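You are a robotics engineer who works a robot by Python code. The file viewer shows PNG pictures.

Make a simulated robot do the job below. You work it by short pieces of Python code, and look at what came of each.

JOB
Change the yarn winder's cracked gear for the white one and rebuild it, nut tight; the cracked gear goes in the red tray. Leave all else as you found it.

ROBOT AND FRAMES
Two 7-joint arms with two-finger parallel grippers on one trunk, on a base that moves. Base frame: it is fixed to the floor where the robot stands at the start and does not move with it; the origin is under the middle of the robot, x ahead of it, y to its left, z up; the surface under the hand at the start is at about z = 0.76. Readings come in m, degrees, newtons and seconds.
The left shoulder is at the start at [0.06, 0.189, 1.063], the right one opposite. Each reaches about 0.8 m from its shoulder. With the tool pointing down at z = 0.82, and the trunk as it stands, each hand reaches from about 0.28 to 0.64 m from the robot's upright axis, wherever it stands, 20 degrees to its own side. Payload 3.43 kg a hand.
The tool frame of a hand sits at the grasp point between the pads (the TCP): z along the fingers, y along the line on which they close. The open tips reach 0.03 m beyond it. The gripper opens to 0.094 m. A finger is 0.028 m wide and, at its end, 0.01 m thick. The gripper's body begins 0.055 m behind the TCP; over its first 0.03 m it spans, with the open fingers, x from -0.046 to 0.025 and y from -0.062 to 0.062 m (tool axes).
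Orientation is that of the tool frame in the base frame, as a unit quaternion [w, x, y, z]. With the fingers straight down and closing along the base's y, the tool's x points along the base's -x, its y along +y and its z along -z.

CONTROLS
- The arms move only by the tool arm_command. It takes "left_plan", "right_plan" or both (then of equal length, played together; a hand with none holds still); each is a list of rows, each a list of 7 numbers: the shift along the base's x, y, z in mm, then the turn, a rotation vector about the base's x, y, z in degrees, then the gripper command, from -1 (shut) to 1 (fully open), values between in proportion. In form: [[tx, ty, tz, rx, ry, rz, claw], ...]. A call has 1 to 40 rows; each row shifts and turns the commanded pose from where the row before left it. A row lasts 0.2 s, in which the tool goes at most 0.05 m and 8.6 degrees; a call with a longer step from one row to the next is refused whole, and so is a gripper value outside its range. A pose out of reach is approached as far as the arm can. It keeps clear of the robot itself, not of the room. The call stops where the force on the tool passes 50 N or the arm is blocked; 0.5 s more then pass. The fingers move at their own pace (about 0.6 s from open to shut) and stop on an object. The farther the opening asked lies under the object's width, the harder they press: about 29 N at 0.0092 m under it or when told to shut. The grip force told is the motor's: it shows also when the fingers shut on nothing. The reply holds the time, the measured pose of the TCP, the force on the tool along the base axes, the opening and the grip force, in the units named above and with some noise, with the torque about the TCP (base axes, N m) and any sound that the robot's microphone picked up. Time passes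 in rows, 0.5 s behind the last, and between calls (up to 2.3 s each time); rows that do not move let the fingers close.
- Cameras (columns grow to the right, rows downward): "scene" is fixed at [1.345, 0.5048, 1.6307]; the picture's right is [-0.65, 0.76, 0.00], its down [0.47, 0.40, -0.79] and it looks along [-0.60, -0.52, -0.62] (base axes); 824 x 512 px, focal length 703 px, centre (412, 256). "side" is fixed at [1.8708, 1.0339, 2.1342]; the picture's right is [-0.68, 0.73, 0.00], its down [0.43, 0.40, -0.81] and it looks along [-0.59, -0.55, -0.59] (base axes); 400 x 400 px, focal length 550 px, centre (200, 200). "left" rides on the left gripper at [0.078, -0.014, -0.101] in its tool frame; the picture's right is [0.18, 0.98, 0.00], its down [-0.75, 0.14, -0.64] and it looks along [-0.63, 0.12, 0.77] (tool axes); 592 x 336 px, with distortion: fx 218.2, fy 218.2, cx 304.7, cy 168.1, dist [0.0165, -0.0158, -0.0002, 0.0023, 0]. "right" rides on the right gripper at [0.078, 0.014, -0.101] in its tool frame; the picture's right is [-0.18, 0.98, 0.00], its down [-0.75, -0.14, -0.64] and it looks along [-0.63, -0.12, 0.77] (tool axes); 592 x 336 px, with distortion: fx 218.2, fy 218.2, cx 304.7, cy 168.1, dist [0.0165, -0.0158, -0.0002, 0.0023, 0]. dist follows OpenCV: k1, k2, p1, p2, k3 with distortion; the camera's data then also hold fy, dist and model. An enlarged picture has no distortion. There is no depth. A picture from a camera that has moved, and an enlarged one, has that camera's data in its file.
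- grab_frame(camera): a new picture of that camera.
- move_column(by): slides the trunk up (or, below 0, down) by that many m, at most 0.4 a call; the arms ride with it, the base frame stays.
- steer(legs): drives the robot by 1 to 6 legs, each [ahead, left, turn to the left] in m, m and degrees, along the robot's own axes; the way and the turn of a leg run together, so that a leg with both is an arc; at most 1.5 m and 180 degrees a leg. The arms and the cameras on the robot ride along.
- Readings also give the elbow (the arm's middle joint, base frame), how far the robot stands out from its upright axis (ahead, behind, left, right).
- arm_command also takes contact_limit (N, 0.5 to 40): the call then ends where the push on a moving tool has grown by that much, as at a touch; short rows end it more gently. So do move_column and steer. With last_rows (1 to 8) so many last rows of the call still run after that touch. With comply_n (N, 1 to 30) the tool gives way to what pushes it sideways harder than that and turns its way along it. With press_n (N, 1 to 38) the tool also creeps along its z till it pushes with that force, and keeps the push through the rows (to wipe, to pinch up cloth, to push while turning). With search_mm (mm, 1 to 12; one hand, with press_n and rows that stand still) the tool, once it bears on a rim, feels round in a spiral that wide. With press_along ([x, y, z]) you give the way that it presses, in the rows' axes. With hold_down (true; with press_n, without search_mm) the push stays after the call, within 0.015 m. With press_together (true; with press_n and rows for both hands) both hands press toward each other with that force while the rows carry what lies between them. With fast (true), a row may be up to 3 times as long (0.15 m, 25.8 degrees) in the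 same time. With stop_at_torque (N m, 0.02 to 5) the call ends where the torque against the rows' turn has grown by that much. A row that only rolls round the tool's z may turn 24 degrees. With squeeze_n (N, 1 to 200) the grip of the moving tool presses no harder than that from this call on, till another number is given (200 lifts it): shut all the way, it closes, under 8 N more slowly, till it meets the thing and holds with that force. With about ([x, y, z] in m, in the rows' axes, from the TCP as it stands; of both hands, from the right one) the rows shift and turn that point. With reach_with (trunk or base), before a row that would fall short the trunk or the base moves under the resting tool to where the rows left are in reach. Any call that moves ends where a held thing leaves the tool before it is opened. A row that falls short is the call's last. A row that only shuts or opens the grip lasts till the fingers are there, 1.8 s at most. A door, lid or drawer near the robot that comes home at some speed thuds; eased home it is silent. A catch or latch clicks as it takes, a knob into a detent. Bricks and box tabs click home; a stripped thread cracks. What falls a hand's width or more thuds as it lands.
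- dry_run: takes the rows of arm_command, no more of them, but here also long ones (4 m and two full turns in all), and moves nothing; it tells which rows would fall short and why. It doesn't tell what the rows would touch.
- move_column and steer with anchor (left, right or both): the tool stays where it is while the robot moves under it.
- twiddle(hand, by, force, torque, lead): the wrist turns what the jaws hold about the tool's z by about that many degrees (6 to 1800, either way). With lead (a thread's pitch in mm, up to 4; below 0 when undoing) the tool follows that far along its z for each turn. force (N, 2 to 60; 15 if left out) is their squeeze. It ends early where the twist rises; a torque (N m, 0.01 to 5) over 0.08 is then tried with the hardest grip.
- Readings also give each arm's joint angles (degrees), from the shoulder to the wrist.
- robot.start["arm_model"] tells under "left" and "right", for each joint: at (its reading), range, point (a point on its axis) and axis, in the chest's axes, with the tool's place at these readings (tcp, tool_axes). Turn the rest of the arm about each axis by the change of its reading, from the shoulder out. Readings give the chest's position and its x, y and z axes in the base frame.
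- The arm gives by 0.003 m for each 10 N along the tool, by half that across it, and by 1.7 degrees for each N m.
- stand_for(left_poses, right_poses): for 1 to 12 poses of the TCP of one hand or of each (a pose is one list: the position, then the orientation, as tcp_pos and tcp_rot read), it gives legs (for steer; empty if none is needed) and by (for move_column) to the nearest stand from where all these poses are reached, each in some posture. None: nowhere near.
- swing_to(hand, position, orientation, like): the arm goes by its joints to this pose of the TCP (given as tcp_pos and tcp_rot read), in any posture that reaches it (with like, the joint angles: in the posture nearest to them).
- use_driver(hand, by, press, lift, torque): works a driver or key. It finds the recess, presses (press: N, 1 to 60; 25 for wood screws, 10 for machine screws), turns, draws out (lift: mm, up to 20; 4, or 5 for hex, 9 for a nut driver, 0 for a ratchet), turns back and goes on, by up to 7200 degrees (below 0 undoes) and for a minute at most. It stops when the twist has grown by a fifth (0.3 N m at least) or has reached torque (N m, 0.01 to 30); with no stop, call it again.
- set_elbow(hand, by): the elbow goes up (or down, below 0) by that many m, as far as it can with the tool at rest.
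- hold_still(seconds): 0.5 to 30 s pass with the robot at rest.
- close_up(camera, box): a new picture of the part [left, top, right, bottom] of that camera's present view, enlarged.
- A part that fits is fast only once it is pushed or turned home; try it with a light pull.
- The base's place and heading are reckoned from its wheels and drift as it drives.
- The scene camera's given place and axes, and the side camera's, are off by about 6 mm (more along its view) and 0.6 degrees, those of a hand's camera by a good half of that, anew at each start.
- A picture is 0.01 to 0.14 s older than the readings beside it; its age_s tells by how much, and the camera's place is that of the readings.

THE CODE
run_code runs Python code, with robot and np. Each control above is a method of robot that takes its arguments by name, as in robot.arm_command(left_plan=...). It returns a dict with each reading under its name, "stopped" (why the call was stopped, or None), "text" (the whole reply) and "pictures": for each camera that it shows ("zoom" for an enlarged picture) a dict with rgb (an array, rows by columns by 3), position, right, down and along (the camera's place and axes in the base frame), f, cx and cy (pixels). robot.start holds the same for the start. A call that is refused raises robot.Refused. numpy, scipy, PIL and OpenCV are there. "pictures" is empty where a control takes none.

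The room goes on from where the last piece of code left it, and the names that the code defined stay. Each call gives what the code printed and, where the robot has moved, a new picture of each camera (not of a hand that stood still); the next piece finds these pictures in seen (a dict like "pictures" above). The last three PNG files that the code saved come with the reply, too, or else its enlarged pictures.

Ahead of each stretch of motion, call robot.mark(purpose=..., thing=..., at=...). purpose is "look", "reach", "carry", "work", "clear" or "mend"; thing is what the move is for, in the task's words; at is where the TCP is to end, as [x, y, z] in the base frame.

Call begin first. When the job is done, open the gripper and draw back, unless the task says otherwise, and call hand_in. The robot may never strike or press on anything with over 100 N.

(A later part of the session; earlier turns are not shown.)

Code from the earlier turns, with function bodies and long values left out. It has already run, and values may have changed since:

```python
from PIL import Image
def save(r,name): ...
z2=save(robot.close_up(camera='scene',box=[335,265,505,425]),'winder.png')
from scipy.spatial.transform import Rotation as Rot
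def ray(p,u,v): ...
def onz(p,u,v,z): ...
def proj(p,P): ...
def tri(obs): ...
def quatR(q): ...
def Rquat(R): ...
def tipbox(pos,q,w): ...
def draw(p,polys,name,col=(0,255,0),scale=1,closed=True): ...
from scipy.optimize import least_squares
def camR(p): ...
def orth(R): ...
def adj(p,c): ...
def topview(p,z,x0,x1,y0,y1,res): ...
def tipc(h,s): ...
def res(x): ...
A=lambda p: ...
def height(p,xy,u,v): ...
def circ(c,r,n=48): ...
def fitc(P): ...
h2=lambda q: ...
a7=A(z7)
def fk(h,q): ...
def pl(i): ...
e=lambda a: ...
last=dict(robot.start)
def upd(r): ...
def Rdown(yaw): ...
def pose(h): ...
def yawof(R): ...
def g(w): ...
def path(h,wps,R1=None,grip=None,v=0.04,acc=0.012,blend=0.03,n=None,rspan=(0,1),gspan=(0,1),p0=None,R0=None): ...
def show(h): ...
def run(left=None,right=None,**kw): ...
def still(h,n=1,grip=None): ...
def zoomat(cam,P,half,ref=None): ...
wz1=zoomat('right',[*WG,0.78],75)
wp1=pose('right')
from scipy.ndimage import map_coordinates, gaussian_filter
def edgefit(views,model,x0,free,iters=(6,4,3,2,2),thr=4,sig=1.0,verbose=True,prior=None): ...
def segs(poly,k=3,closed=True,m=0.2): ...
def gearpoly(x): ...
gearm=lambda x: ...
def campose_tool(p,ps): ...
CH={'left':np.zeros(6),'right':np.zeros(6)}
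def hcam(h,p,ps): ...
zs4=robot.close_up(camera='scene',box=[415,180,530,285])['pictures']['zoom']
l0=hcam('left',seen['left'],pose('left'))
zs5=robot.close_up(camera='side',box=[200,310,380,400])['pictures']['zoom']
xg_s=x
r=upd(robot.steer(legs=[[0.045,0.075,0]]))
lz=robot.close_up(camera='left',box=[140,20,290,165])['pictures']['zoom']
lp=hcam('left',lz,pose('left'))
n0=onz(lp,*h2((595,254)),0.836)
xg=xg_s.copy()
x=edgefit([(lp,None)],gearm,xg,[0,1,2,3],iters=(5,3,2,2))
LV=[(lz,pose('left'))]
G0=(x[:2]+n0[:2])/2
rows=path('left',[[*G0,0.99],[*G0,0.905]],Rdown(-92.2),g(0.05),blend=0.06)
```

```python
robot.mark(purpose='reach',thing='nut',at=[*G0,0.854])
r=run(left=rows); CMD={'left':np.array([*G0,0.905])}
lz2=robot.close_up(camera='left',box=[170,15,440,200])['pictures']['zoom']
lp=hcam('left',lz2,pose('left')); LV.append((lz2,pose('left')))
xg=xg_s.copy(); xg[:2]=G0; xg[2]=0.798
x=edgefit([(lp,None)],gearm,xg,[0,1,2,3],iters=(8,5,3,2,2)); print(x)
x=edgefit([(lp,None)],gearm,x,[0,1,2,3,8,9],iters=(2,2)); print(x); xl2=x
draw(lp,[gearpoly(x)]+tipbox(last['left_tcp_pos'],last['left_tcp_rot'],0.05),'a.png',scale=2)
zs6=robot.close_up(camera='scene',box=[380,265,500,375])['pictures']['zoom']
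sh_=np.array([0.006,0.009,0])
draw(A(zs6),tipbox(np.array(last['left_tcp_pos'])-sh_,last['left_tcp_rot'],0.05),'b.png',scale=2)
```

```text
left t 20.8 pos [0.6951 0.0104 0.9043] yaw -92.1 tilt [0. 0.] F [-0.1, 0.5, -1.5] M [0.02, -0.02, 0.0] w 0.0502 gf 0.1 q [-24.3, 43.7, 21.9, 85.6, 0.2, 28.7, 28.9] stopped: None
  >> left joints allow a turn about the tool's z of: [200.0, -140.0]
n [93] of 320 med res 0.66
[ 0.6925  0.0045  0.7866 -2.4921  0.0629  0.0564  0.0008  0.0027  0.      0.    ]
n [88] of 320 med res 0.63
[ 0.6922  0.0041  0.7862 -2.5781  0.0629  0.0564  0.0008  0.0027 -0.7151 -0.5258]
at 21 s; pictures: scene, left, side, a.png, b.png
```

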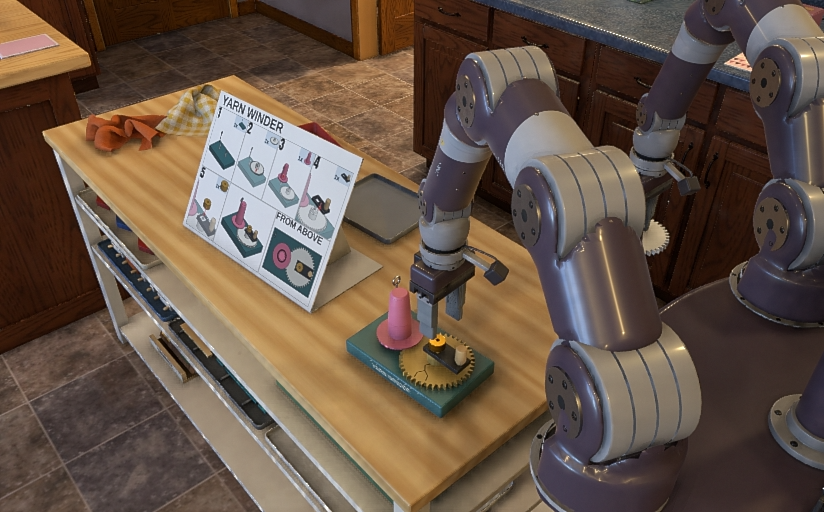

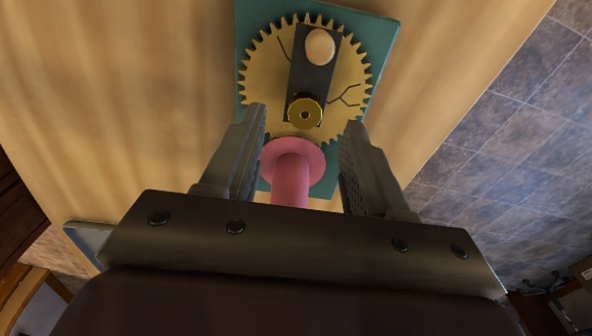

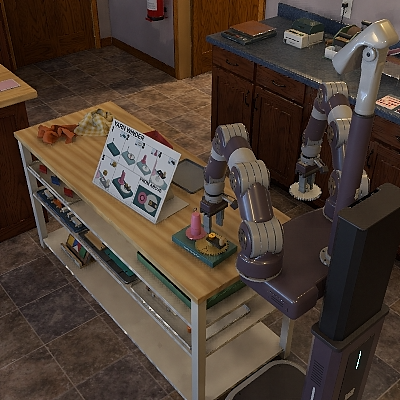

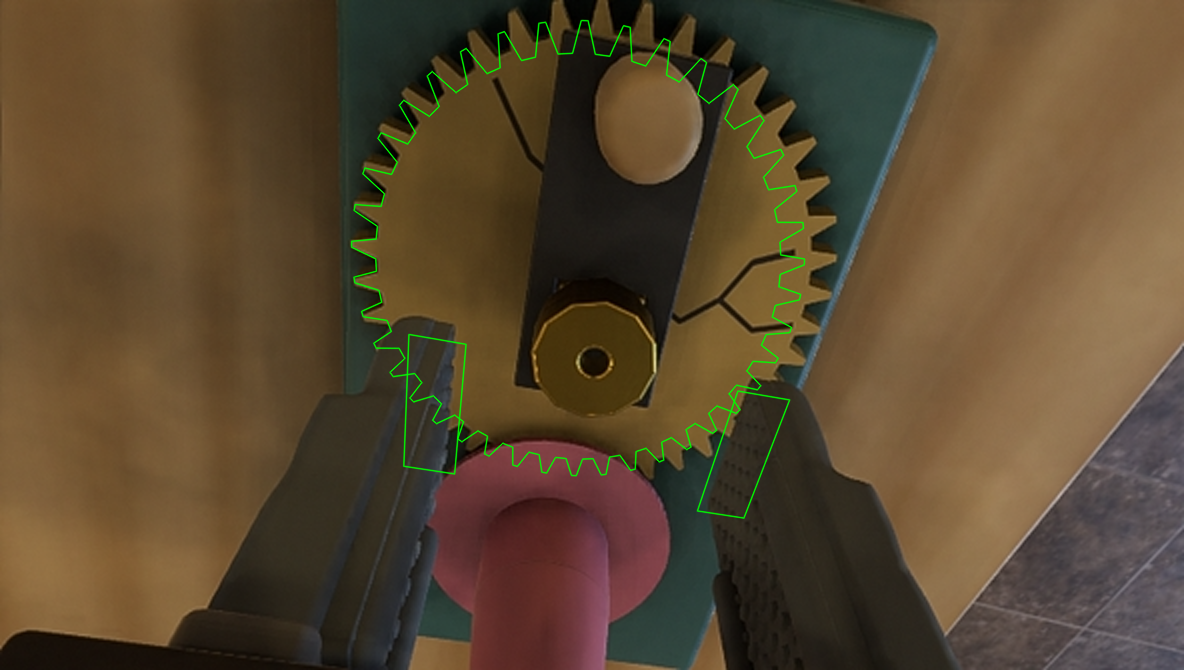

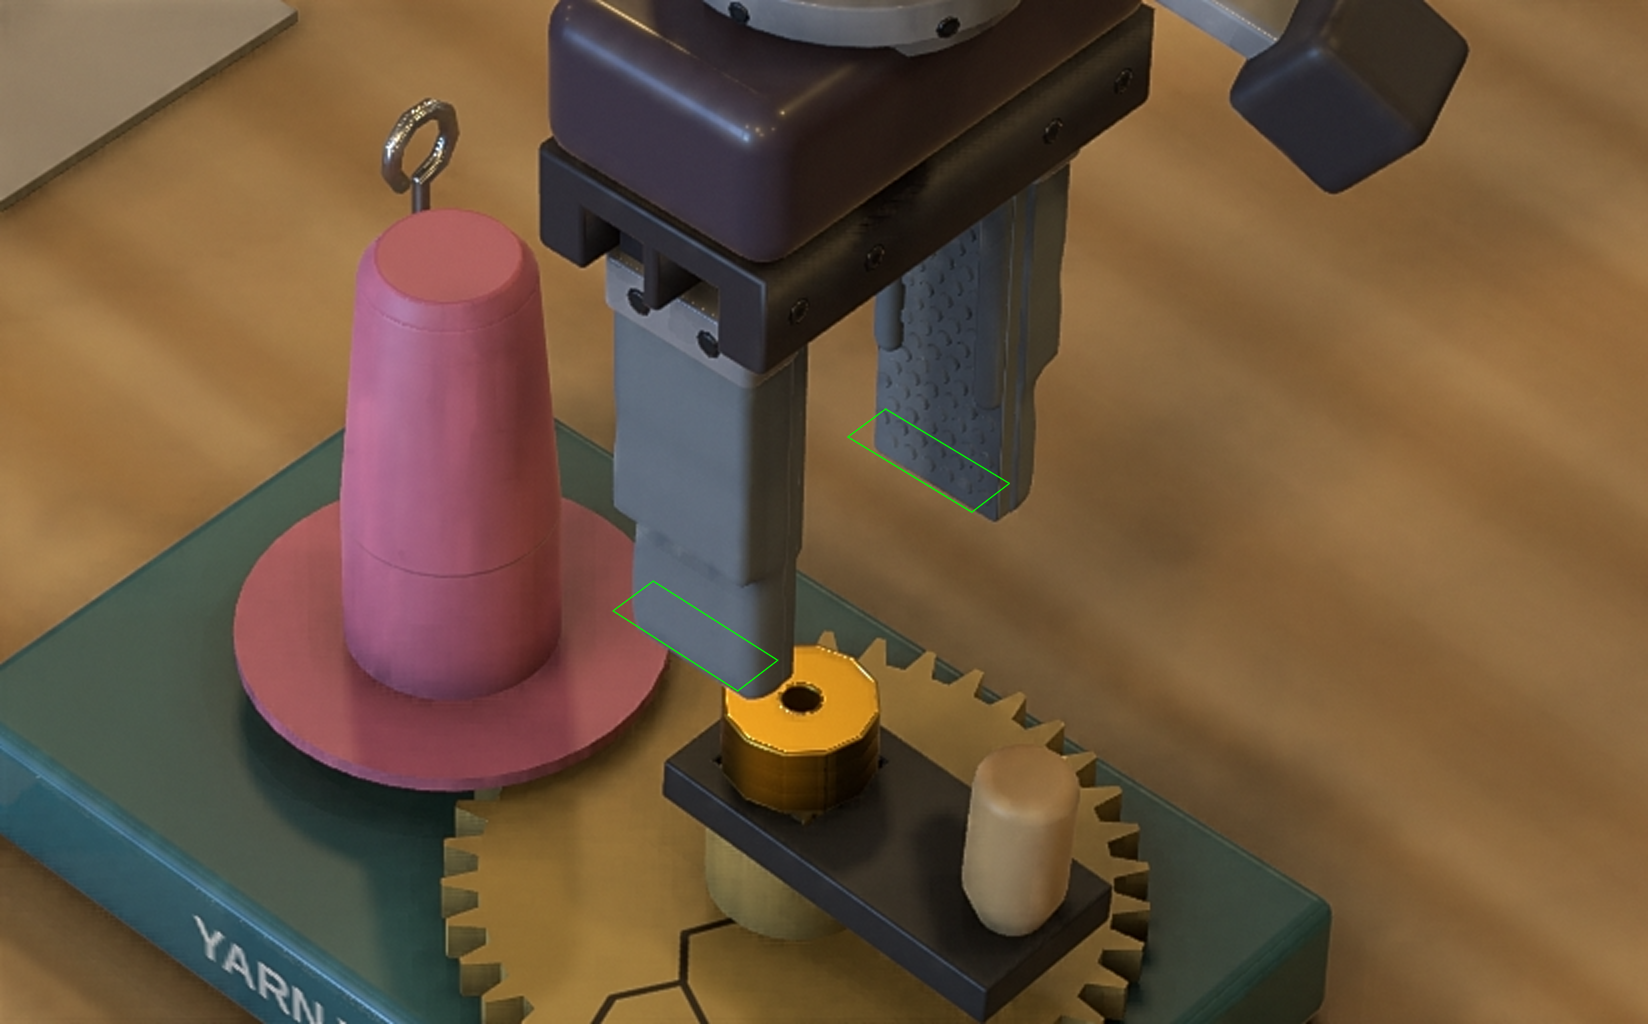

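```python
for z in (0.836,0.842): print(onz(lp,*h2((594,361)),z))
xg=xg_s.copy(); xg[:3]=onz(lp,*h2((594,361)),0.842)-[0,0,0.043]
x=edgefit([(lp,None)],gearm,xg,[0,1,2,3],iters=(5,3,2,2)); print(x)
x=edgefit([(lp,None)],gearm,x,[0,1,2,3,8,9],iters=(2,2)); print(x); xl2=x
draw(lp,[gearpoly(x)],'a.png',scale=2)
scl=robot.close_up(camera='left',box=[90,170,520,300])['pictures']['zoom']
scr=robot.close_up(camera='right',box=[110,170,500,300])['pictures']['zoom']
for p,n in((scl,'b.png'),(scr,'c.png')):
    im=(np.clip((p['rgb']/255.)**0.5,0,1)*255).astype(np.uint8); Image.fromarray(im).resize((1776,1005),Image.BICUBIC).save(n)
```

```text
[0.6964 0.0068 0.836 ]
[0.6959 0.0098 0.842 ]
n [227] of 320 med res 0.24
[ 0.6958  0.0103  0.8007 -2.1705  0.0629  0.0564  0.0008  0.0027  0.      0.    ]
n [227] of 320 med res 0.24
[ 0.6958  0.0103  0.8007 -2.1742  0.0629  0.0564  0.0008  0.0027 -0.2302  0.023 ]
at 21 s; pictures: a.png, b.png, c.png
```

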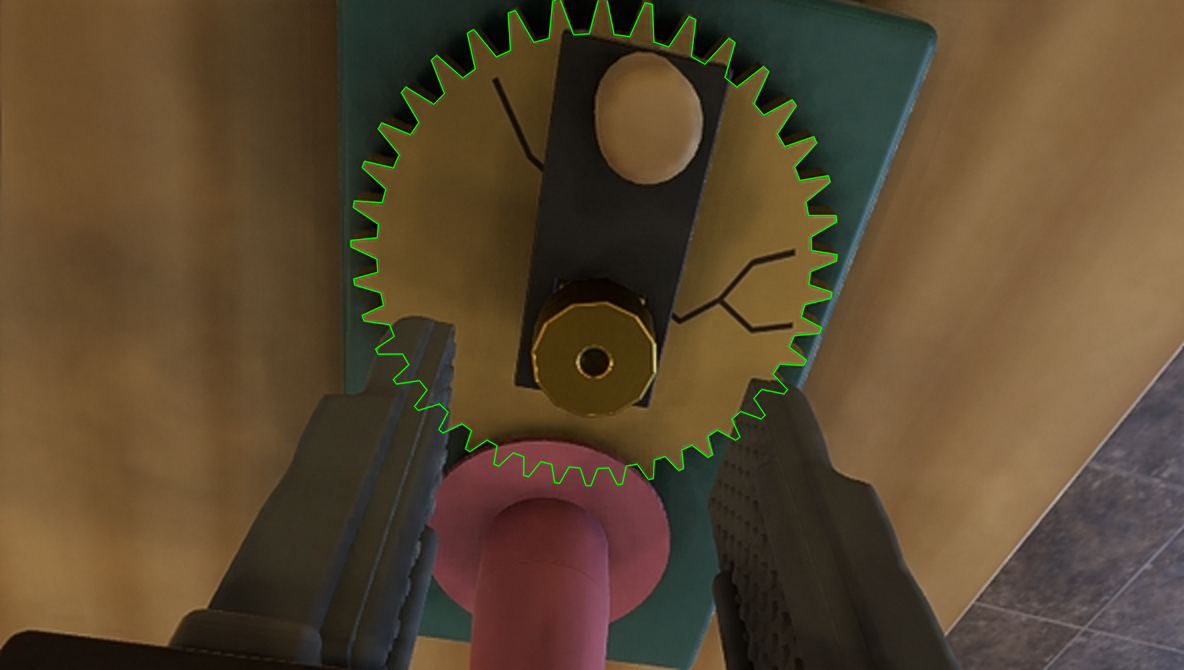

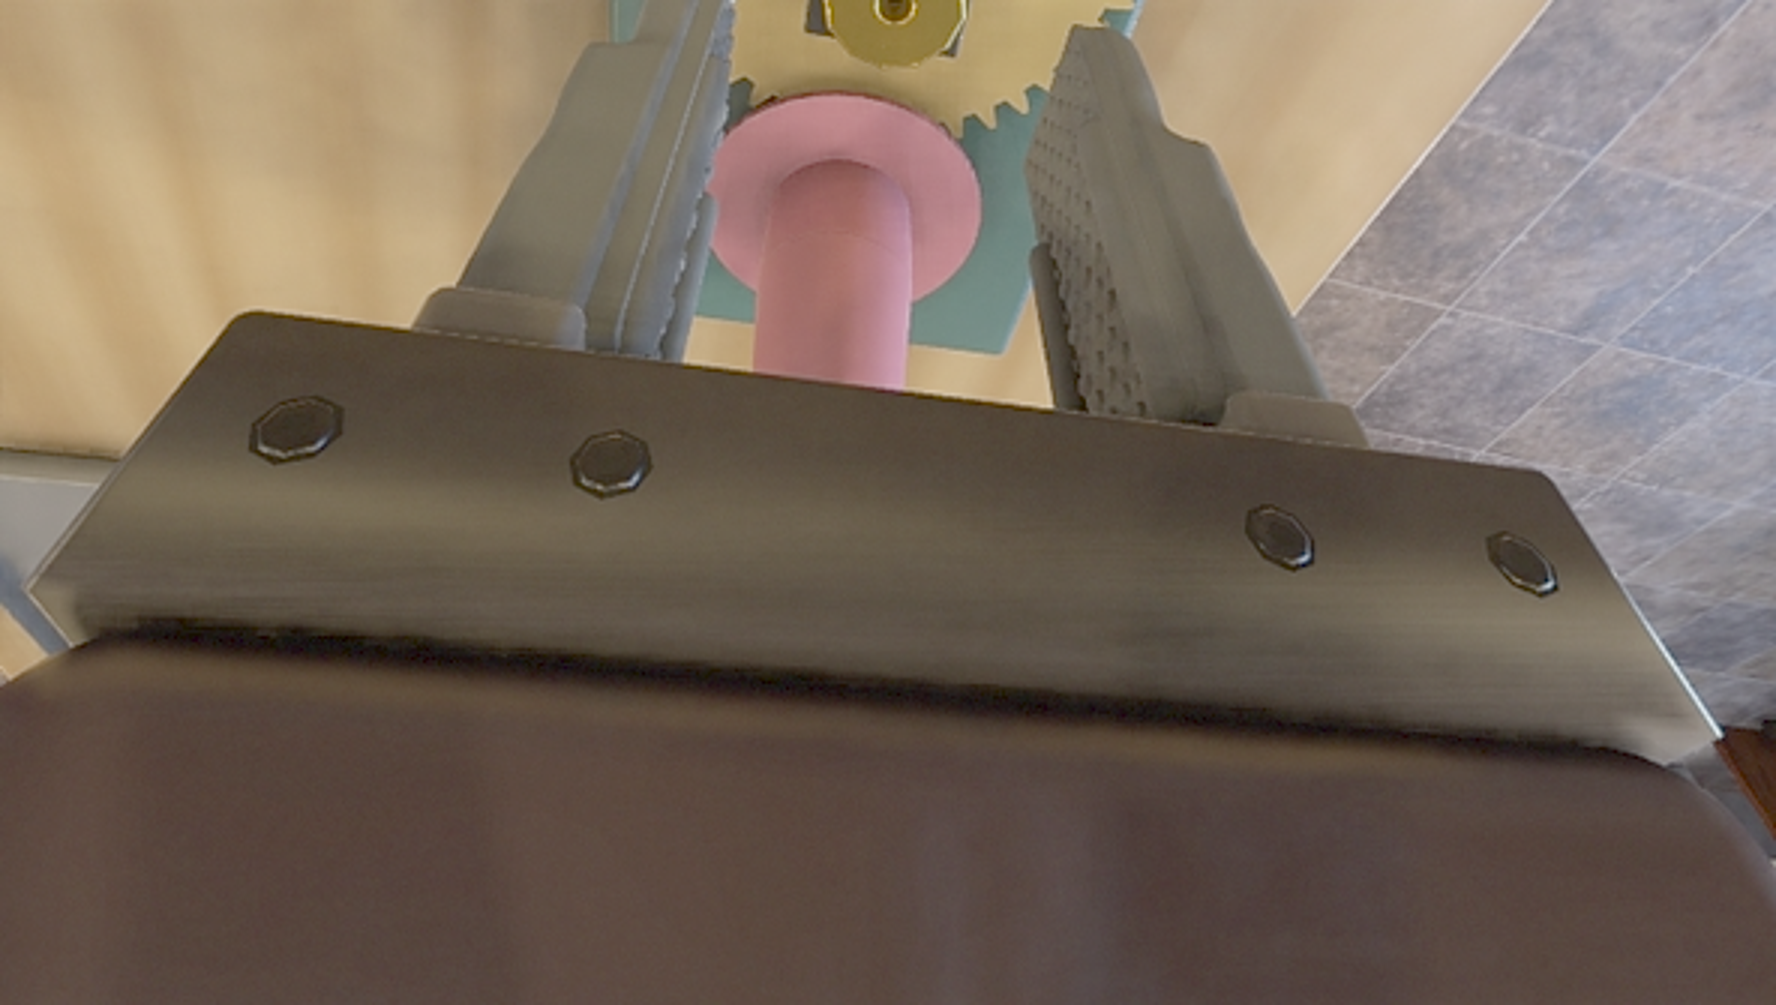

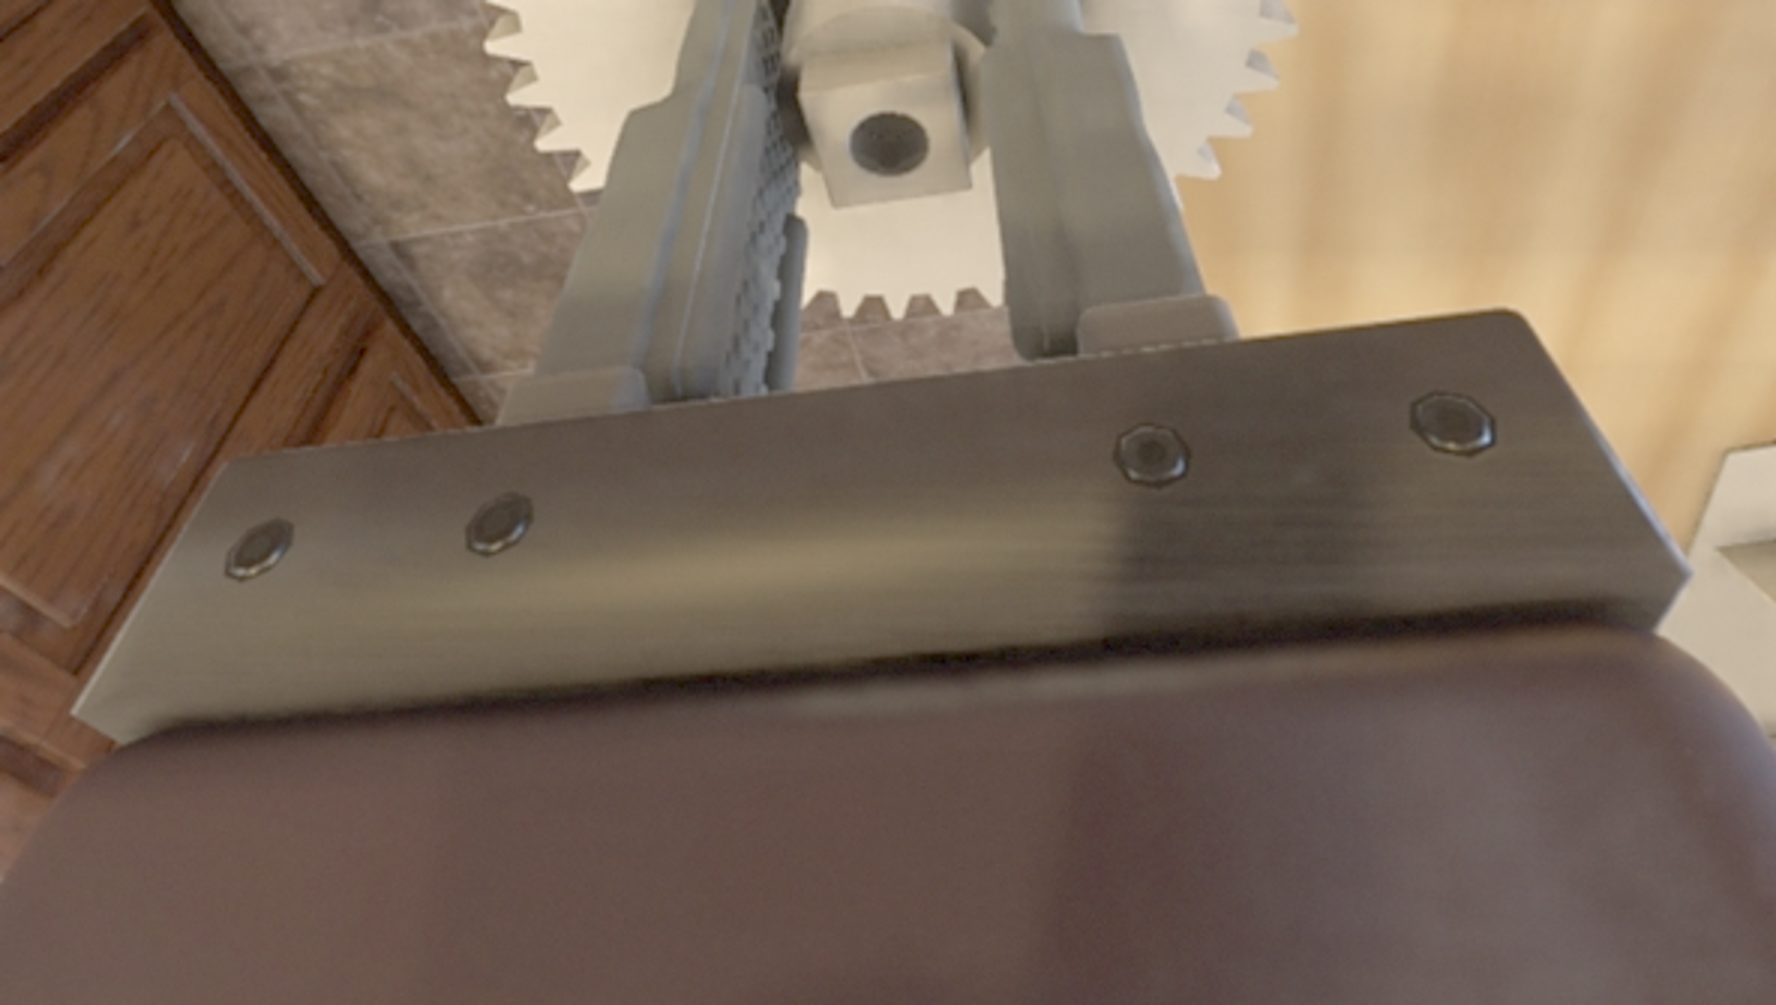

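```python
h3=lambda q:((q[0]+0.5)/3-0.5,(q[1]+0.5)/3-0.5)
IDT=(np.zeros(3),np.eye(3))
def onx(p,u,v,x):
    o,d=ray(p,u,v); return o+d*(x-o[0])/d[0]
Ls=[(296,429),(611,464),(1280,537),(1522,564),(240,309),(1545,470),(28,586)]
Rs=[(259,549),(499,524),(1153,455),(1453,424),(228,460),(1516,308),(73,712),(1690,572)]
for xs in (0.023,0.025):
    print(xs); print(np.array([onx(hcam('left',scl,IDT),*h3(q),xs) for q in Ls])); print(np.array([onx(hcam('right',scr,IDT),*h3(q),xs) for q in Rs]))
a6=A(zs6)
for z in (0.904+0.064,):
    P=np.array([onz(a6,*h2(q),z) for q in [(799,309),(875,258),(1053,131),(1123,80)]]); print(P, np.linalg.norm(P[0]-P[3]),np.linalg.norm(P[1]-P[2]),(P[0]+P[3])/2,(P[1]+P[2])/2)
```

```text
0.023
[[ 0.023  -0.0441 -0.064 ]
 [ 0.023  -0.0236 -0.0641]
 [ 0.023   0.0259 -0.0643]
 [ 0.023   0.0462 -0.0644]
 [ 0.023  -0.0527 -0.0544]
 [ 0.023   0.0542 -0.0547]
 [ 0.023  -0.0524 -0.0758]]
[[ 0.023  -0.0423 -0.063 ]
 [ 0.023  -0.024  -0.0631]
 [ 0.023   0.0204 -0.0632]
 [ 0.023   0.0385 -0.0633]
 [ 0.023  -0.0495 -0.0546]
 [ 0.023   0.046  -0.0549]
 [ 0.023  -0.0496 -0.0736]
 [ 0.023   0.0459 -0.0738]]
0.025
[[ 0.025  -0.043  -0.0654]
 [ 0.025  -0.0233 -0.0655]
 [ 0.025   0.0245 -0.0656]
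 [ 0.025   0.044  -0.0657]
 [ 0.025  -0.0512 -0.0561]
 [ 0.025   0.0517 -0.0564]
 [ 0.025  -0.051  -0.0767]]
[[ 0.025  -0.0402 -0.0644]
 [ 0.025  -0.0226 -0.0645]
 [ 0.025   0.0202 -0.0646]
 [ 0.025   0.0376 -0.0647]
 [ 0.025  -0.0472 -0.0563]
 [ 0.025   0.0448 -0.0566]
 [ 0.025  -0.0473 -0.0746]
 [ 0.025   0.0448 -0.0748]]
[[0.7293 0.0278 0.968 ]
 [0.7119 0.029  0.968 ]
 [0.6684 0.0307 0.968 ]
 [0.6505 0.0313 0.968 ]] 0.07884637476915472 0.04353574287369939 [0.6899 0.0295 0.968 ] [0.6902 0.0298 0.968 ]
at 21 s; pictures: none, as the robot has not moved
```

```python
def feats(f):
    xs,zs_,y1,y2,yb,zb1,zb2,xb=f
    return dict(s=[[xs,-y1,zs_],[xs,-y2,zs_],[xs,y2,zs_],[xs,y1,zs_]],b=[[xb,-yb,zb1],[xb,yb,zb1],[xb,-yb,zb2],[xb,yb,zb2]],e=[[-xb,yb,zb1],[-xb,yb,zb2],[xb,yb,zb1],[xb,yb,zb2],[xb,-yb,zb1],[xb,-yb,zb2]])
def hc(h,p,ps,c):
    old=CH[h]; CH[h]=c; q=hcam(h,p,ps); CH[h]=old; return q
# pseudo-observations from the gear fits
def pobs(h,p,ps,x): 
    V=gearpoly(x)[1::16]; return (h,p,ps,proj(hc(h,p,ps,np.zeros(6)),V),x.copy())
xl1=edgefit([(hcam('left',*LV[0]),None)],gearm,[0.6941,0.0098,0.8015,-2.14,0.0629,0.0564,0.0008,0.0027,0,0],[0,1,2,3,8,9],iters=(2,2)); print(xl1)
xr1=edgefit([(hcam('right',wz1,wp1),None)],gearm,[0.3855,-0.4085,0.771,-1.6,0.0629,0.0564,0.0008,0.0027,0,0],[0,1,2,3,8,9],iters=(4,3,2,2)); print(xr1)
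PO=[pobs('left',*LV[0],xl1),pobs('left',*LV[1],xl2),pobs('right',wz1,wp1,xr1)]
Rl=pose('left')[1]; pl0=pose('left')[0]
def res2(v):
    cl,cr,f,T,dy=v[:6],v[6:12],v[12:20],v[20:23],v[23]; gp=v[24:].reshape(3,4); F=feats(f); r=[]
    pl_=hc('left',scl,IDT,cl); pr=hc('right',scr,IDT,cr)
    r+=list((proj(pl_,F['s'])-[h3(q) for q in Ls[:4]]).ravel()/0.4); r+=list((proj(pr,F['s'])-[h3(q) for q in Rs[:4]]).ravel()/0.4)
    r+=list((proj(pl_,F['b'][:3])-[h3(q) for q in Ls[4:]]).ravel()/1.2); r+=list((proj(pr,F['b'])-[h3(q) for q in Rs[4:]]).ravel()/1.2)
    Rw=Rot.from_euler('z',dy,degrees=True).as_matrix()@Rl; tw=lambda P:np.array(P)@Rw.T+T
    r+=list((proj(a6,tw(F['s'][::-1]))-[h2(q) for q in [(799,309),(875,258),(1053,131),(1123,80)]]).ravel()/0.6)
    r+=list((proj(a6,tw(F['e']))-[h2(q) for q in [(540,241),(540,145),(767,374),(768,279),(1151,96),(1154,9)]]).ravel()/1.5)
    r+=[(T[2]-pl0[2])/0.001,dy/0.5,(f[5]+0.055)/0.0005,(f[0]-f[7]-0.0003)/0.0005]
    for (h,p,ps,uv,x),q in zip(PO,gp):
        xx=x.copy(); xx[:4]=q; xx[8:]=0
        r+=list((proj(hc(h,p,ps,cl if h=='left' else cr),gearpoly(xx)[1::16])-uv).ravel()/0.4)
        r.append((q[2]-(0.793 if h=='left' else 0.7708))/0.0012)
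    r+=list((gp[0,:2]-gp[1,:2])/0.002)
    for c in (cl,cr): r+=list(c/np.array([.003,.003,.006,.005,.005,.005]))
    return np.array(r)
v0=np.r_[np.zeros(12),0.024,-0.064,0.0395,0.0218,0.047,-0.055,-0.074,0.024,0.69,0.005,0.904,0,xl1[:4],xl2[:4],xr1[:4]]
so=least_squares(res2,v0,x_scale='jac',loss='soft_l1'); v=so.x; print(so.cost)
print('left',v[:3],np.degrees(v[3:6]),'right',v[6:9],np.degrees(v[9:12])); print('feat',v[12:20]); print('tool in scene',v[20:24],'reading',pl0); print(v[24:].reshape(3,4)); print(np.round(so.fun,1))
CH['left']=v[:6].copy(); CH['right']=v[6:12].copy(); FE=v[12:20].copy()
print('gear - tool: hand cam',v[28:30]-pl0[:2],'scene',xg_s[:2]-v[20:22])
```

```text
n [273] of 320 med res 0.25
[ 0.694   0.0098  0.8013 -2.1152  0.0629  0.0564  0.0008  0.0027 -0.1744 -0.0245]
n [261] of 320 med res 0.24
[ 0.3864 -0.4105  0.7713 -1.6683  0.0629  0.0564  0.0008  0.0027  0.1449  0.1283]
9.566001489065242
left [-0.0006  0.001   0.0078] [ 0.2252  0.2194 -0.1753] right [ 0.0013 -0.0009  0.0003] [-0.1031  0.0355 -0.1787]
feat [ 0.0243 -0.0632  0.0396  0.0217  0.047  -0.0547 -0.0734  0.024 ]
tool in scene [ 0.6885  0.0051  0.9044 -0.2538] reading [0.6951 0.0104 0.9043]
[[ 0.6946  0.0049  0.7948 -1.8401]
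 [ 0.6965  0.0053  0.7949 -1.8989]
 [ 0.3865 -0.4093  0.7706 -1.5125]]
[ 0.2  0.3 -0.3 -0.2  0.2  0.1 -0.2 -0.4  0.   0.2  0.1 -0.  -0.3  0.2  0.3 -0.3  0.6  0.4  0.4  0.5 -0.8  0.1 -0.1 -0.3 -0.1 -0.1  0.1 -0.2 -0.2
  0.1  0.4  1.3 -0.  -1.  -0.2 -0.6  0.2  0.   0.1 -1.4  0.2  0.2 -0.6  0.   0.   1.1 -1.   1.2  0.3  0.2  0.1 -0.5  0.6 -0.1 -0.1 -0.1 -0.1 -0.
  0.   0.1  0.1  0.1  0.2  0.1  0.1  0.   0.  -0.  -0.  -0.1 -0.1 -0.2 -0.1 -0.2  1.5 -0.1 -0.  -0.1 -0.  -0.   0.   0.   0.   0.   0.   0.  -0.
  0.  -0.   0.  -0.  -0.  -0.1 -0.  -0.   1.6 -0.   0.1 -0.   0.  -0.1 -0.1 -0.1 -0.1 -0.  -0.   0.1 -0.   0.1 -0.1  0.  -0.  -0.   0.1 -0.   0.1
 -0.2 -1.  -0.2 -0.2  0.3  1.3  0.8  0.8 -0.6  0.4 -0.3  0.  -0.4  0.1 -0.6]
gear - tool: hand cam [ 0.0014 -0.0051] scene [-0.0009 -0.0061]
at 21 s; pictures: none, as the robot has not moved
```

```python
def ngon(x,n=12):
    cx,cy,cz,ph,r=x[:5]; a=np.radians(ph+180/n+360/n*np.arange(n)); return np.c_[cx+r*np.cos(a),cy+r*np.sin(a),cz+0*a]
nutm=lambda x:segs(ngon(x),4)
lp=hcam('left',lz2,pose('left'))
xg=edgefit([(lp,None)],gearm,[0.6965,0.0053,0.7949,-1.9,0.0629,0.0564,0.0008,0.0027,0,0],[0,1,2,3],iters=(3,2,2)); print(xg)
zn=height(lp,xg[:2],*h2((594,361))); print('nut top',zn,onz(lp,*h2((594,361)),zn))
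for ph in (0,10,20):
    print(edgefit([(lp,None)],nutm,[*xg[:2],zn,ph,0.0138],[0,1,3,4],iters=(2,2,2)), edgefit([(a7,None)],nutm,[0.6876,-0.001,0.836,ph,0.0136],[0,1,3,4],iters=(3,2,2)))
lzn=robot.close_up(camera='left',box=[255,85,355,140])['pictures']['zoom']; q=hcam('left',lzn,pose('left'))
xn=edgefit([(q,None)],nutm,[*xg[:2],zn,0,0.0138],[0,1,3,4],iters=(5,3,2)); print(xn)
draw(q,[ngon(xn)],'a.png',scale=2)
sp=onz(lp,*h2((549,540)),0.802); print(sp)
```

```text
n [227] of 320 med res 0.25
[ 0.6965  0.0053  0.7949 -1.8977  0.0629  0.0564  0.0008  0.0027  0.      0.    ]
nut top 0.8376111607052241 [0.6965 0.0053 0.8376]
n [47] of 48 med res 0.24
n [45] of 48 med res 0.25
[0.6964 0.0052 0.8376 4.951  0.0142] [ 0.6877 -0.001   0.836  11.0454  0.0135]
n [45] of 48 med res 0.15
n [44] of 48 med res 0.35
[ 0.6965  0.0052  0.8376 13.2347  0.0142] [ 0.6877 -0.0011  0.836  12.5523  0.0134]
n [44] of 48 med res 0.17
n [43] of 48 med res 0.35
[ 0.6965  0.0053  0.8376 13.0009  0.0142] [ 0.6877 -0.0011  0.836  12.9536  0.0134]
n [41] of 48 med res 0.24
[ 0.6966  0.005   0.8376 11.8177  0.0142]
[ 0.6944 -0.0752  0.802 ]
at 21 s; pictures: a.png
```

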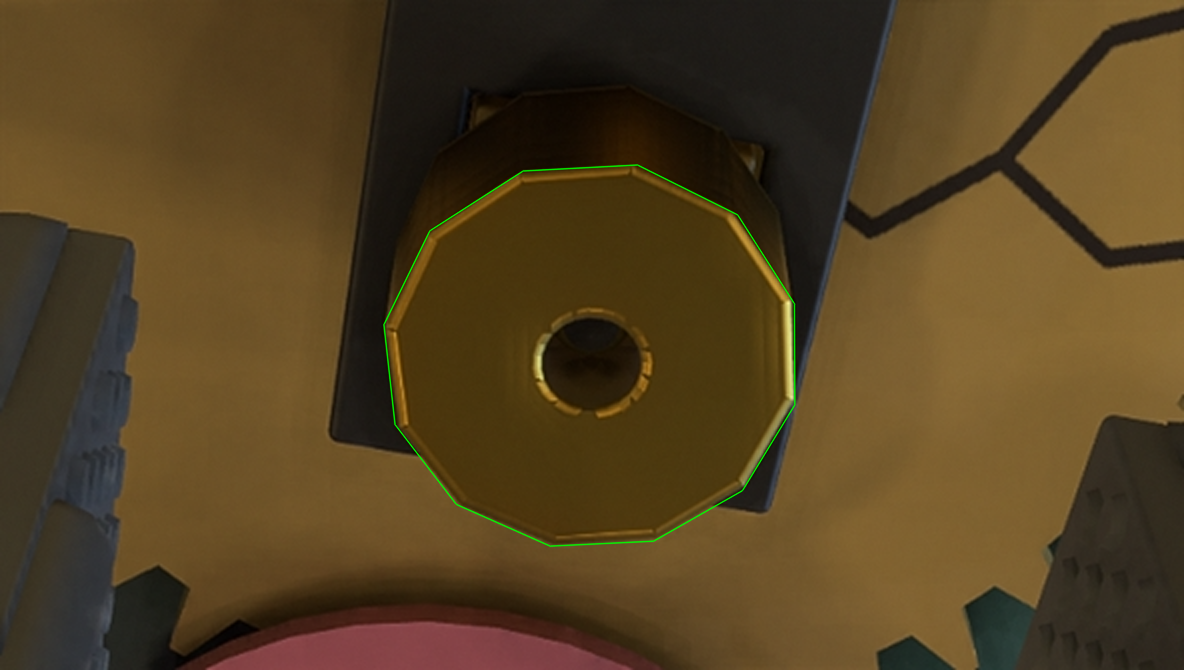

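```python
def rel(h,wps,dyaw=0,grip=None,**kw):
    return path(h,wps,Rot.from_euler('z',dyaw,degrees=True).as_matrix(),grip,p0=np.zeros(3),R0=np.eye(3),**kw)
robot.mark(purpose='reach',thing='nut',at=[0.696,0.005,0.856])
r=run(left=rel('left',[[0.0012,-0.0051,-0.025],[0.0012,-0.0051,-0.0485]],-14.9,g(0.042),v=0.02,acc=0.007))
def toolview(h,box):
    p=robot.close_up(camera=h,box=box)['pictures']['zoom']
    return hcam(h,p,(np.zeros(3),pose(h)[1]))
q=toolview('left',[170,20,440,205])
x=edgefit([(q,None)],gearm,[0,0,0.7947-0.856,-1.9,0.0629,0.0564,0.0008,0.0027,0,0],[0,1,2,3],iters=(6,4,3,2,2)); print(x)
xn=edgefit([(q,None)],nutm,[x[0],x[1],x[2]+0.0427,13,0.0142],[0,1,3],iters=(3,2)); print(xn)
draw(q,[gearpoly(x),ngon(xn)],'a.png',scale=2)
zs7=robot.close_up(camera='scene',box=[380,285,500,395])['pictures']['zoom']; Image.fromarray(zs7['rgb']).save('b.png')
```

```text
left t 22.4 pos [0.6954 0.005  0.8562] yaw -107.0 tilt [0.05 0.32] F [-0.2, -0.4, -0.1] M [0.02, -0.04, -0.02] w 0.0426 gf 0.1 q [-23.8, 51.4, 22.7, 80.2, 0.4, 25.7, 13.2] stopped: None
  >> left joints allow a turn about the tool's z of: [180.0, -150.0]
n [202] of 320 med res 0.25
[ 0.0009  0.0004 -0.0603 -1.7952  0.0629  0.0564  0.0008  0.0027  0.      0.    ]
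n [45] of 48 med res 0.29
[ 0.0009  0.0001 -0.0176 13.4426  0.0142]
at 22 s; pictures: scene, left, side, a.png, b.png
```

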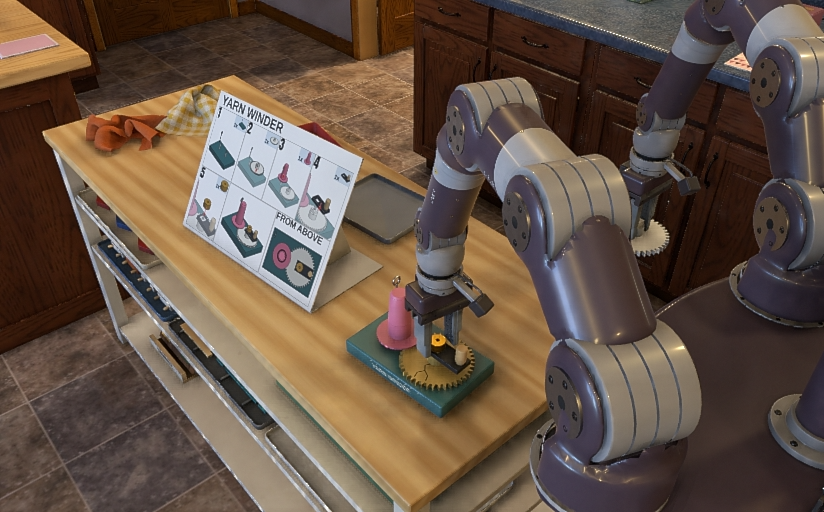

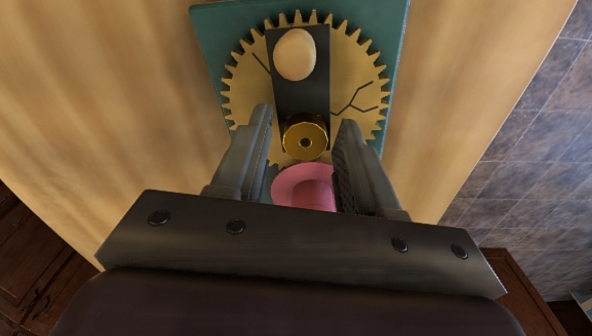

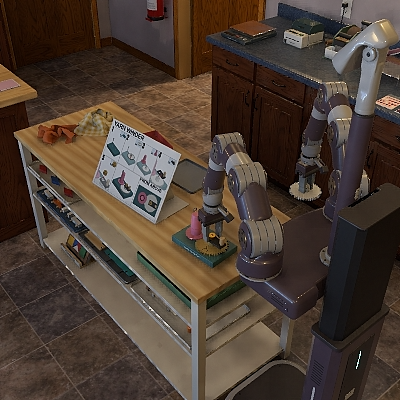

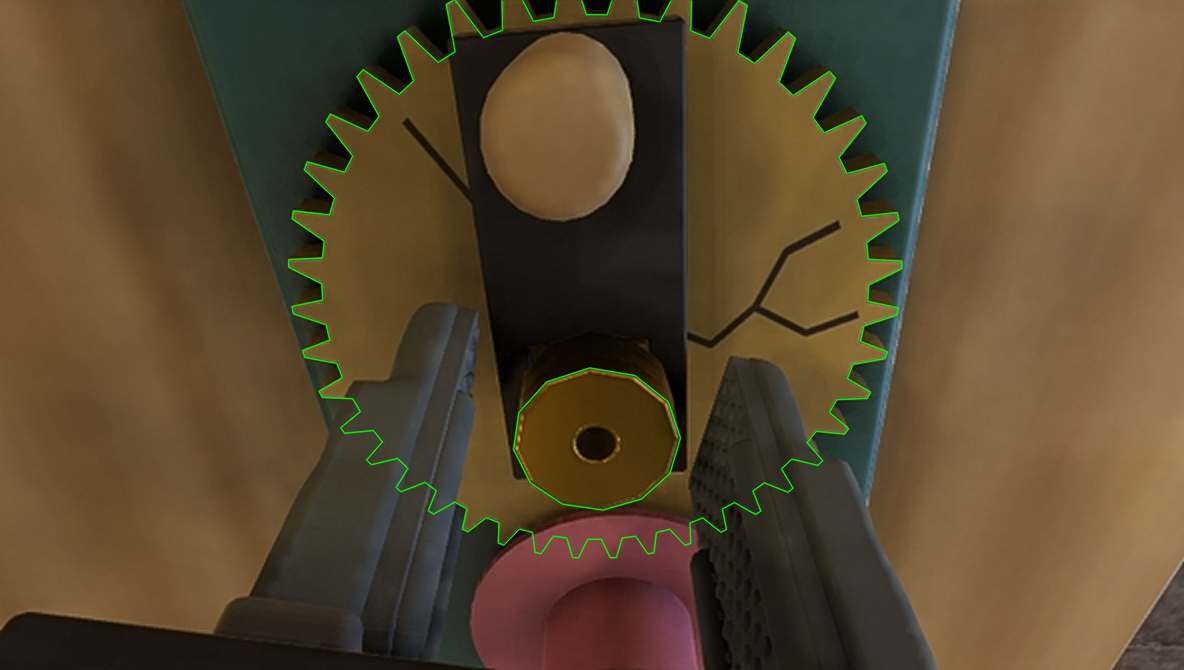

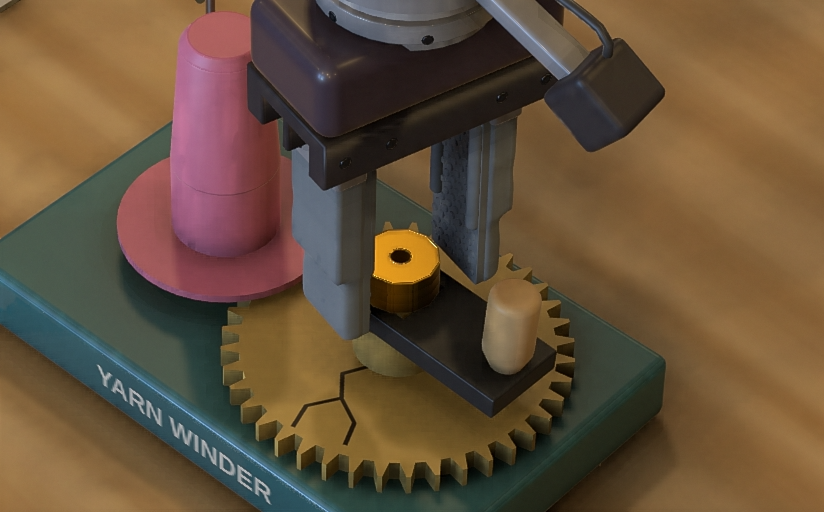

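```python
robot.mark(purpose='work',thing='nut',at=[0.696,0.005,0.856])
r=run(left=[[0.8,0.1,0,0,0,0,g(0.034)],[0,0,0,0,0,0,-1.0]])
r=run(left=[[0,0,0.02,0,0,a,-1.0] for a in (2,3,4,5,6,6,4)],stop_at_torque=0.7)
def scenez(box=[340,275,505,425]): return A(robot.close_up(camera='scene',box=box)['pictures']['zoom'])
def basepoly(x):
    cx,cy,cz,ph,a,b=x; return Rot.from_euler('z',ph,degrees=True).apply([[a,b,0],[-a,b,0],[-a,-b,0],[a,-b,0]])+[cx,cy,cz]
B0=[0.6875,-0.040,0.785,-2.1,0.0665,0.1085]
s=scenez(); draw(s,[basepoly(B0),gearpoly(xg_s)],'b.png'); draw(A(z2),[basepoly(B0),gearpoly(xg_s)],'c.png')
q=toolview('left',[170,20,440,205]); Image.fromarray(q['rgb']).resize((1184,670),Image.BICUBIC).save('a.png')
```

```text
left t 27.8 pos [0.6965 0.0052 0.8557] yaw -107.2 tilt [0.25 0.04] F [-0.2, 1.3, -0.4] M [-0.03, -0.22, -0.18] w 0.0288 gf 28.8 q [-23.9, 51.2, 22.9, 80.5, -0.3, 25.3, 13.6] stopped: None
  >> left joints allow a turn about the tool's z of: [180.0, -150.0]
left t 29.8 pos [0.6956 0.0064 0.8557] yaw -77.7 tilt [0.16 0.75] F [-4.7, 8.1, 0.7] M [0.24, -0.08, -0.16] w 0.0285 gf 28.6 q [-23.7, 51.4, 22.9, 80.0, 0.7, 26.3, 42.3] stopped: None
  >> left joints allow a turn about the tool's z of: [210.0, -120.0]
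at 31 s; pictures: scene, left, side, b.png, c.png, a.png
```

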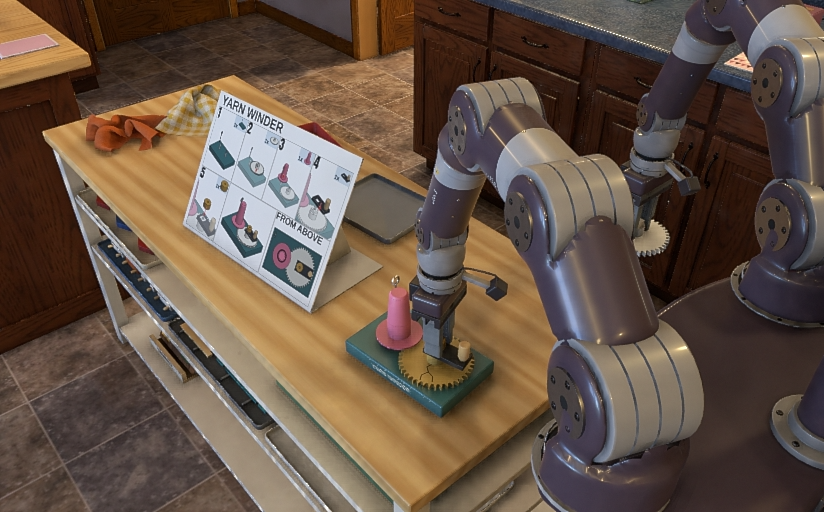

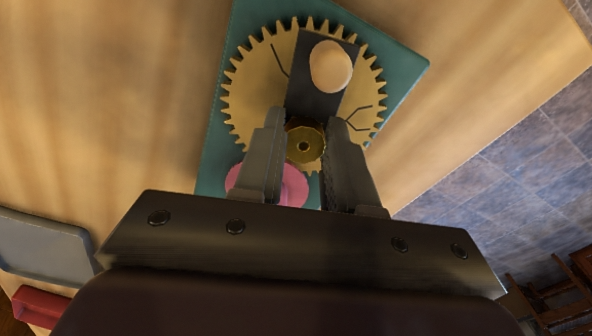

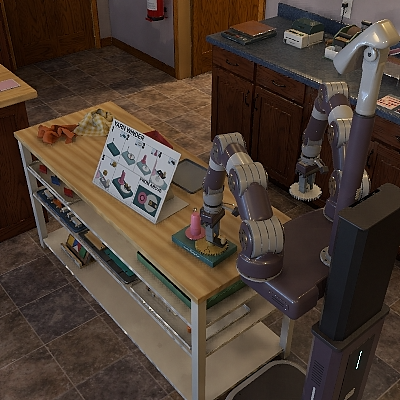

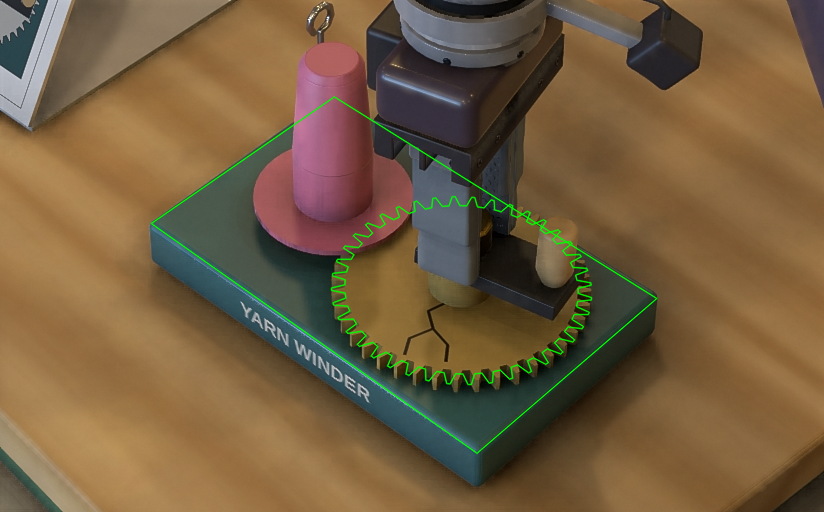

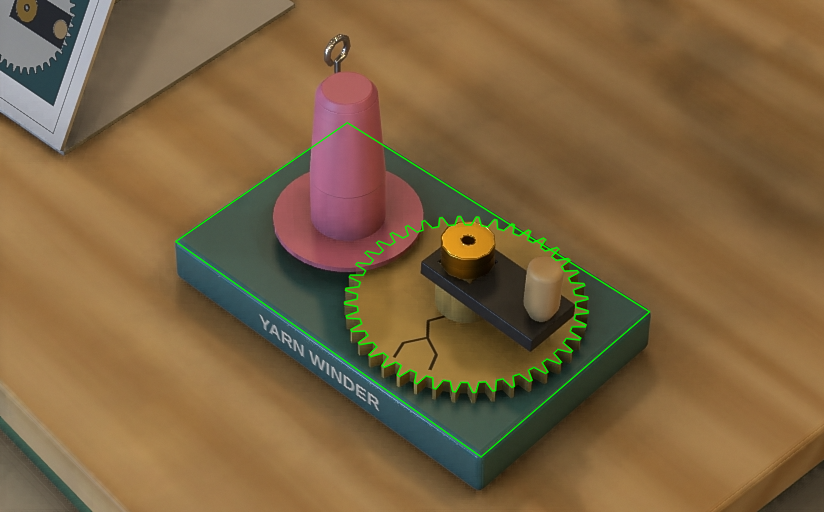

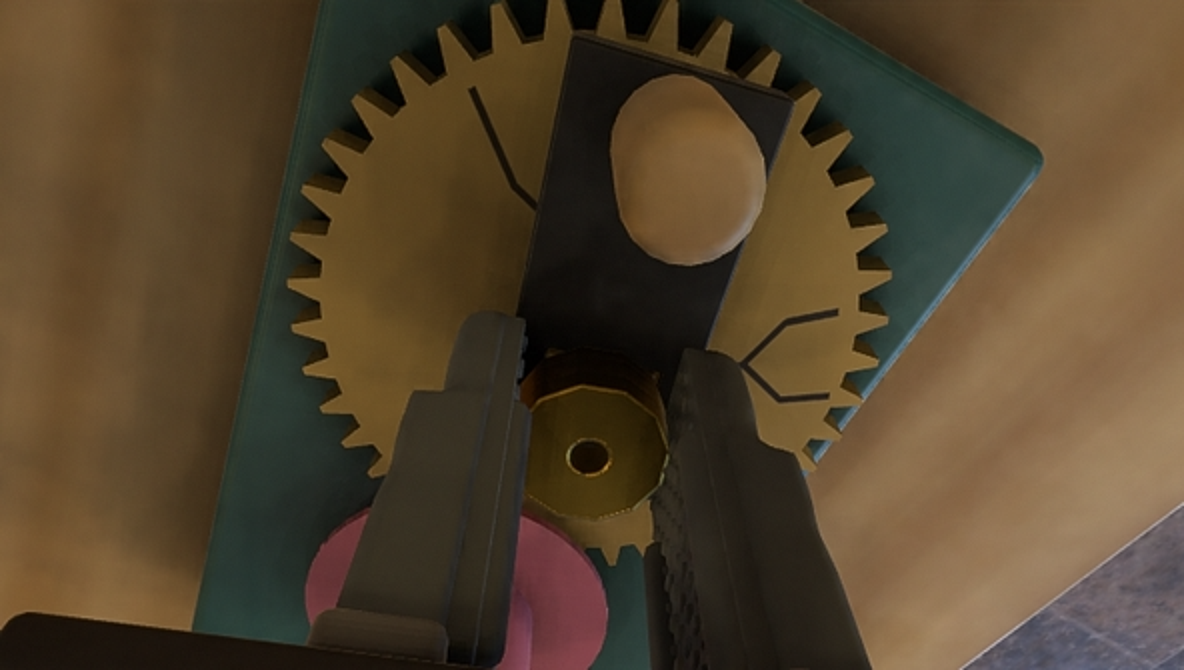

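```python
def fitgear(q,c,z,rt=0.0629,tilt=False,phs=(0,3,6),verbose=False):
    best=None
    for ph in phs:
        x=edgefit([(q,None)],gearm,[c[0],c[1],z,ph,rt,0.0564,0.0008,0.0027,0,0],[0,1,2,3],iters=(8,6,4,3,2,2),verbose=False)
        P,T=gearm(x); sc_=score(q,P,T)
        if best is None or sc_>best[0]: best=(sc_,x)
    x=best[1]
    if tilt: x=edgefit([(q,None)],gearm,x,[0,1,2,3,8,9],iters=(3,2,2),verbose=False)
    return x
def score(p,P,T):
    im=np.stack([gaussian_filter(p['rgb'][...,k].astype(float),0.8) for k in range(3)],-1)
    uv=proj(p,P); t=proj(p,P+T*1e-4)-uv; t/=np.linalg.norm(t,axis=1)[:,None]; n=np.c_[-t[:,1],t[:,0]]
    f=lambda w:np.stack([map_coordinates(im[...,k],[w[:,1],w[:,0]],order=1,mode='nearest') for k in range(3)],-1)
    return np.minimum(np.linalg.norm(f(uv+n)-f(uv-n),axis=1),40).mean()
x=fitgear(q,(0,-0.001),-0.060,tilt=True); print('gear',x)
qn=toolview('left',[255,115,355,175])
for ph in (3,13,23): 
    xn=edgefit([(qn,None)],nutm,[x[0],x[1],x[2]+0.0427,ph,0.0142],[0,1,3],iters=(8,5,3,2)); print(xn)
zn=height(q,x[:2],*h2((589,457))); print(zn-x[2],onz(q,*h2((589,457)),zn))
draw(q,[gearpoly(x),ngon(xn)],'a.png',scale=2)
Image.fromarray((np.clip((qn['rgb']/255.)**0.6,0,1)*255).astype(np.uint8)).resize((1184,670),Image.BICUBIC).save('b.png')
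s=scenez([405,315,480,375]); Image.fromarray((np.clip((s['rgb']/255.)**0.7,0,1)*255).astype(np.uint8)).save('c.png')
```

```text
gear [ 0.0011 -0.0021 -0.0606  1.4103  0.0629  0.0564  0.0008  0.0027  0.353  -0.1209]
n [20] of 48 med res 0.64
[ 0.0007 -0.0021 -0.0179  8.6746  0.0142]
n [16] of 48 med res 0.54
[ 0.001  -0.0022 -0.0179  0.5218  0.0142]
n [21] of 48 med res 0.76
[ 0.0008 -0.002  -0.0179 27.8454  0.0142]
0.04316026544175134 [ 0.0007 -0.0022 -0.0174]
at 31 s; pictures: a.png, b.png, c.png
```

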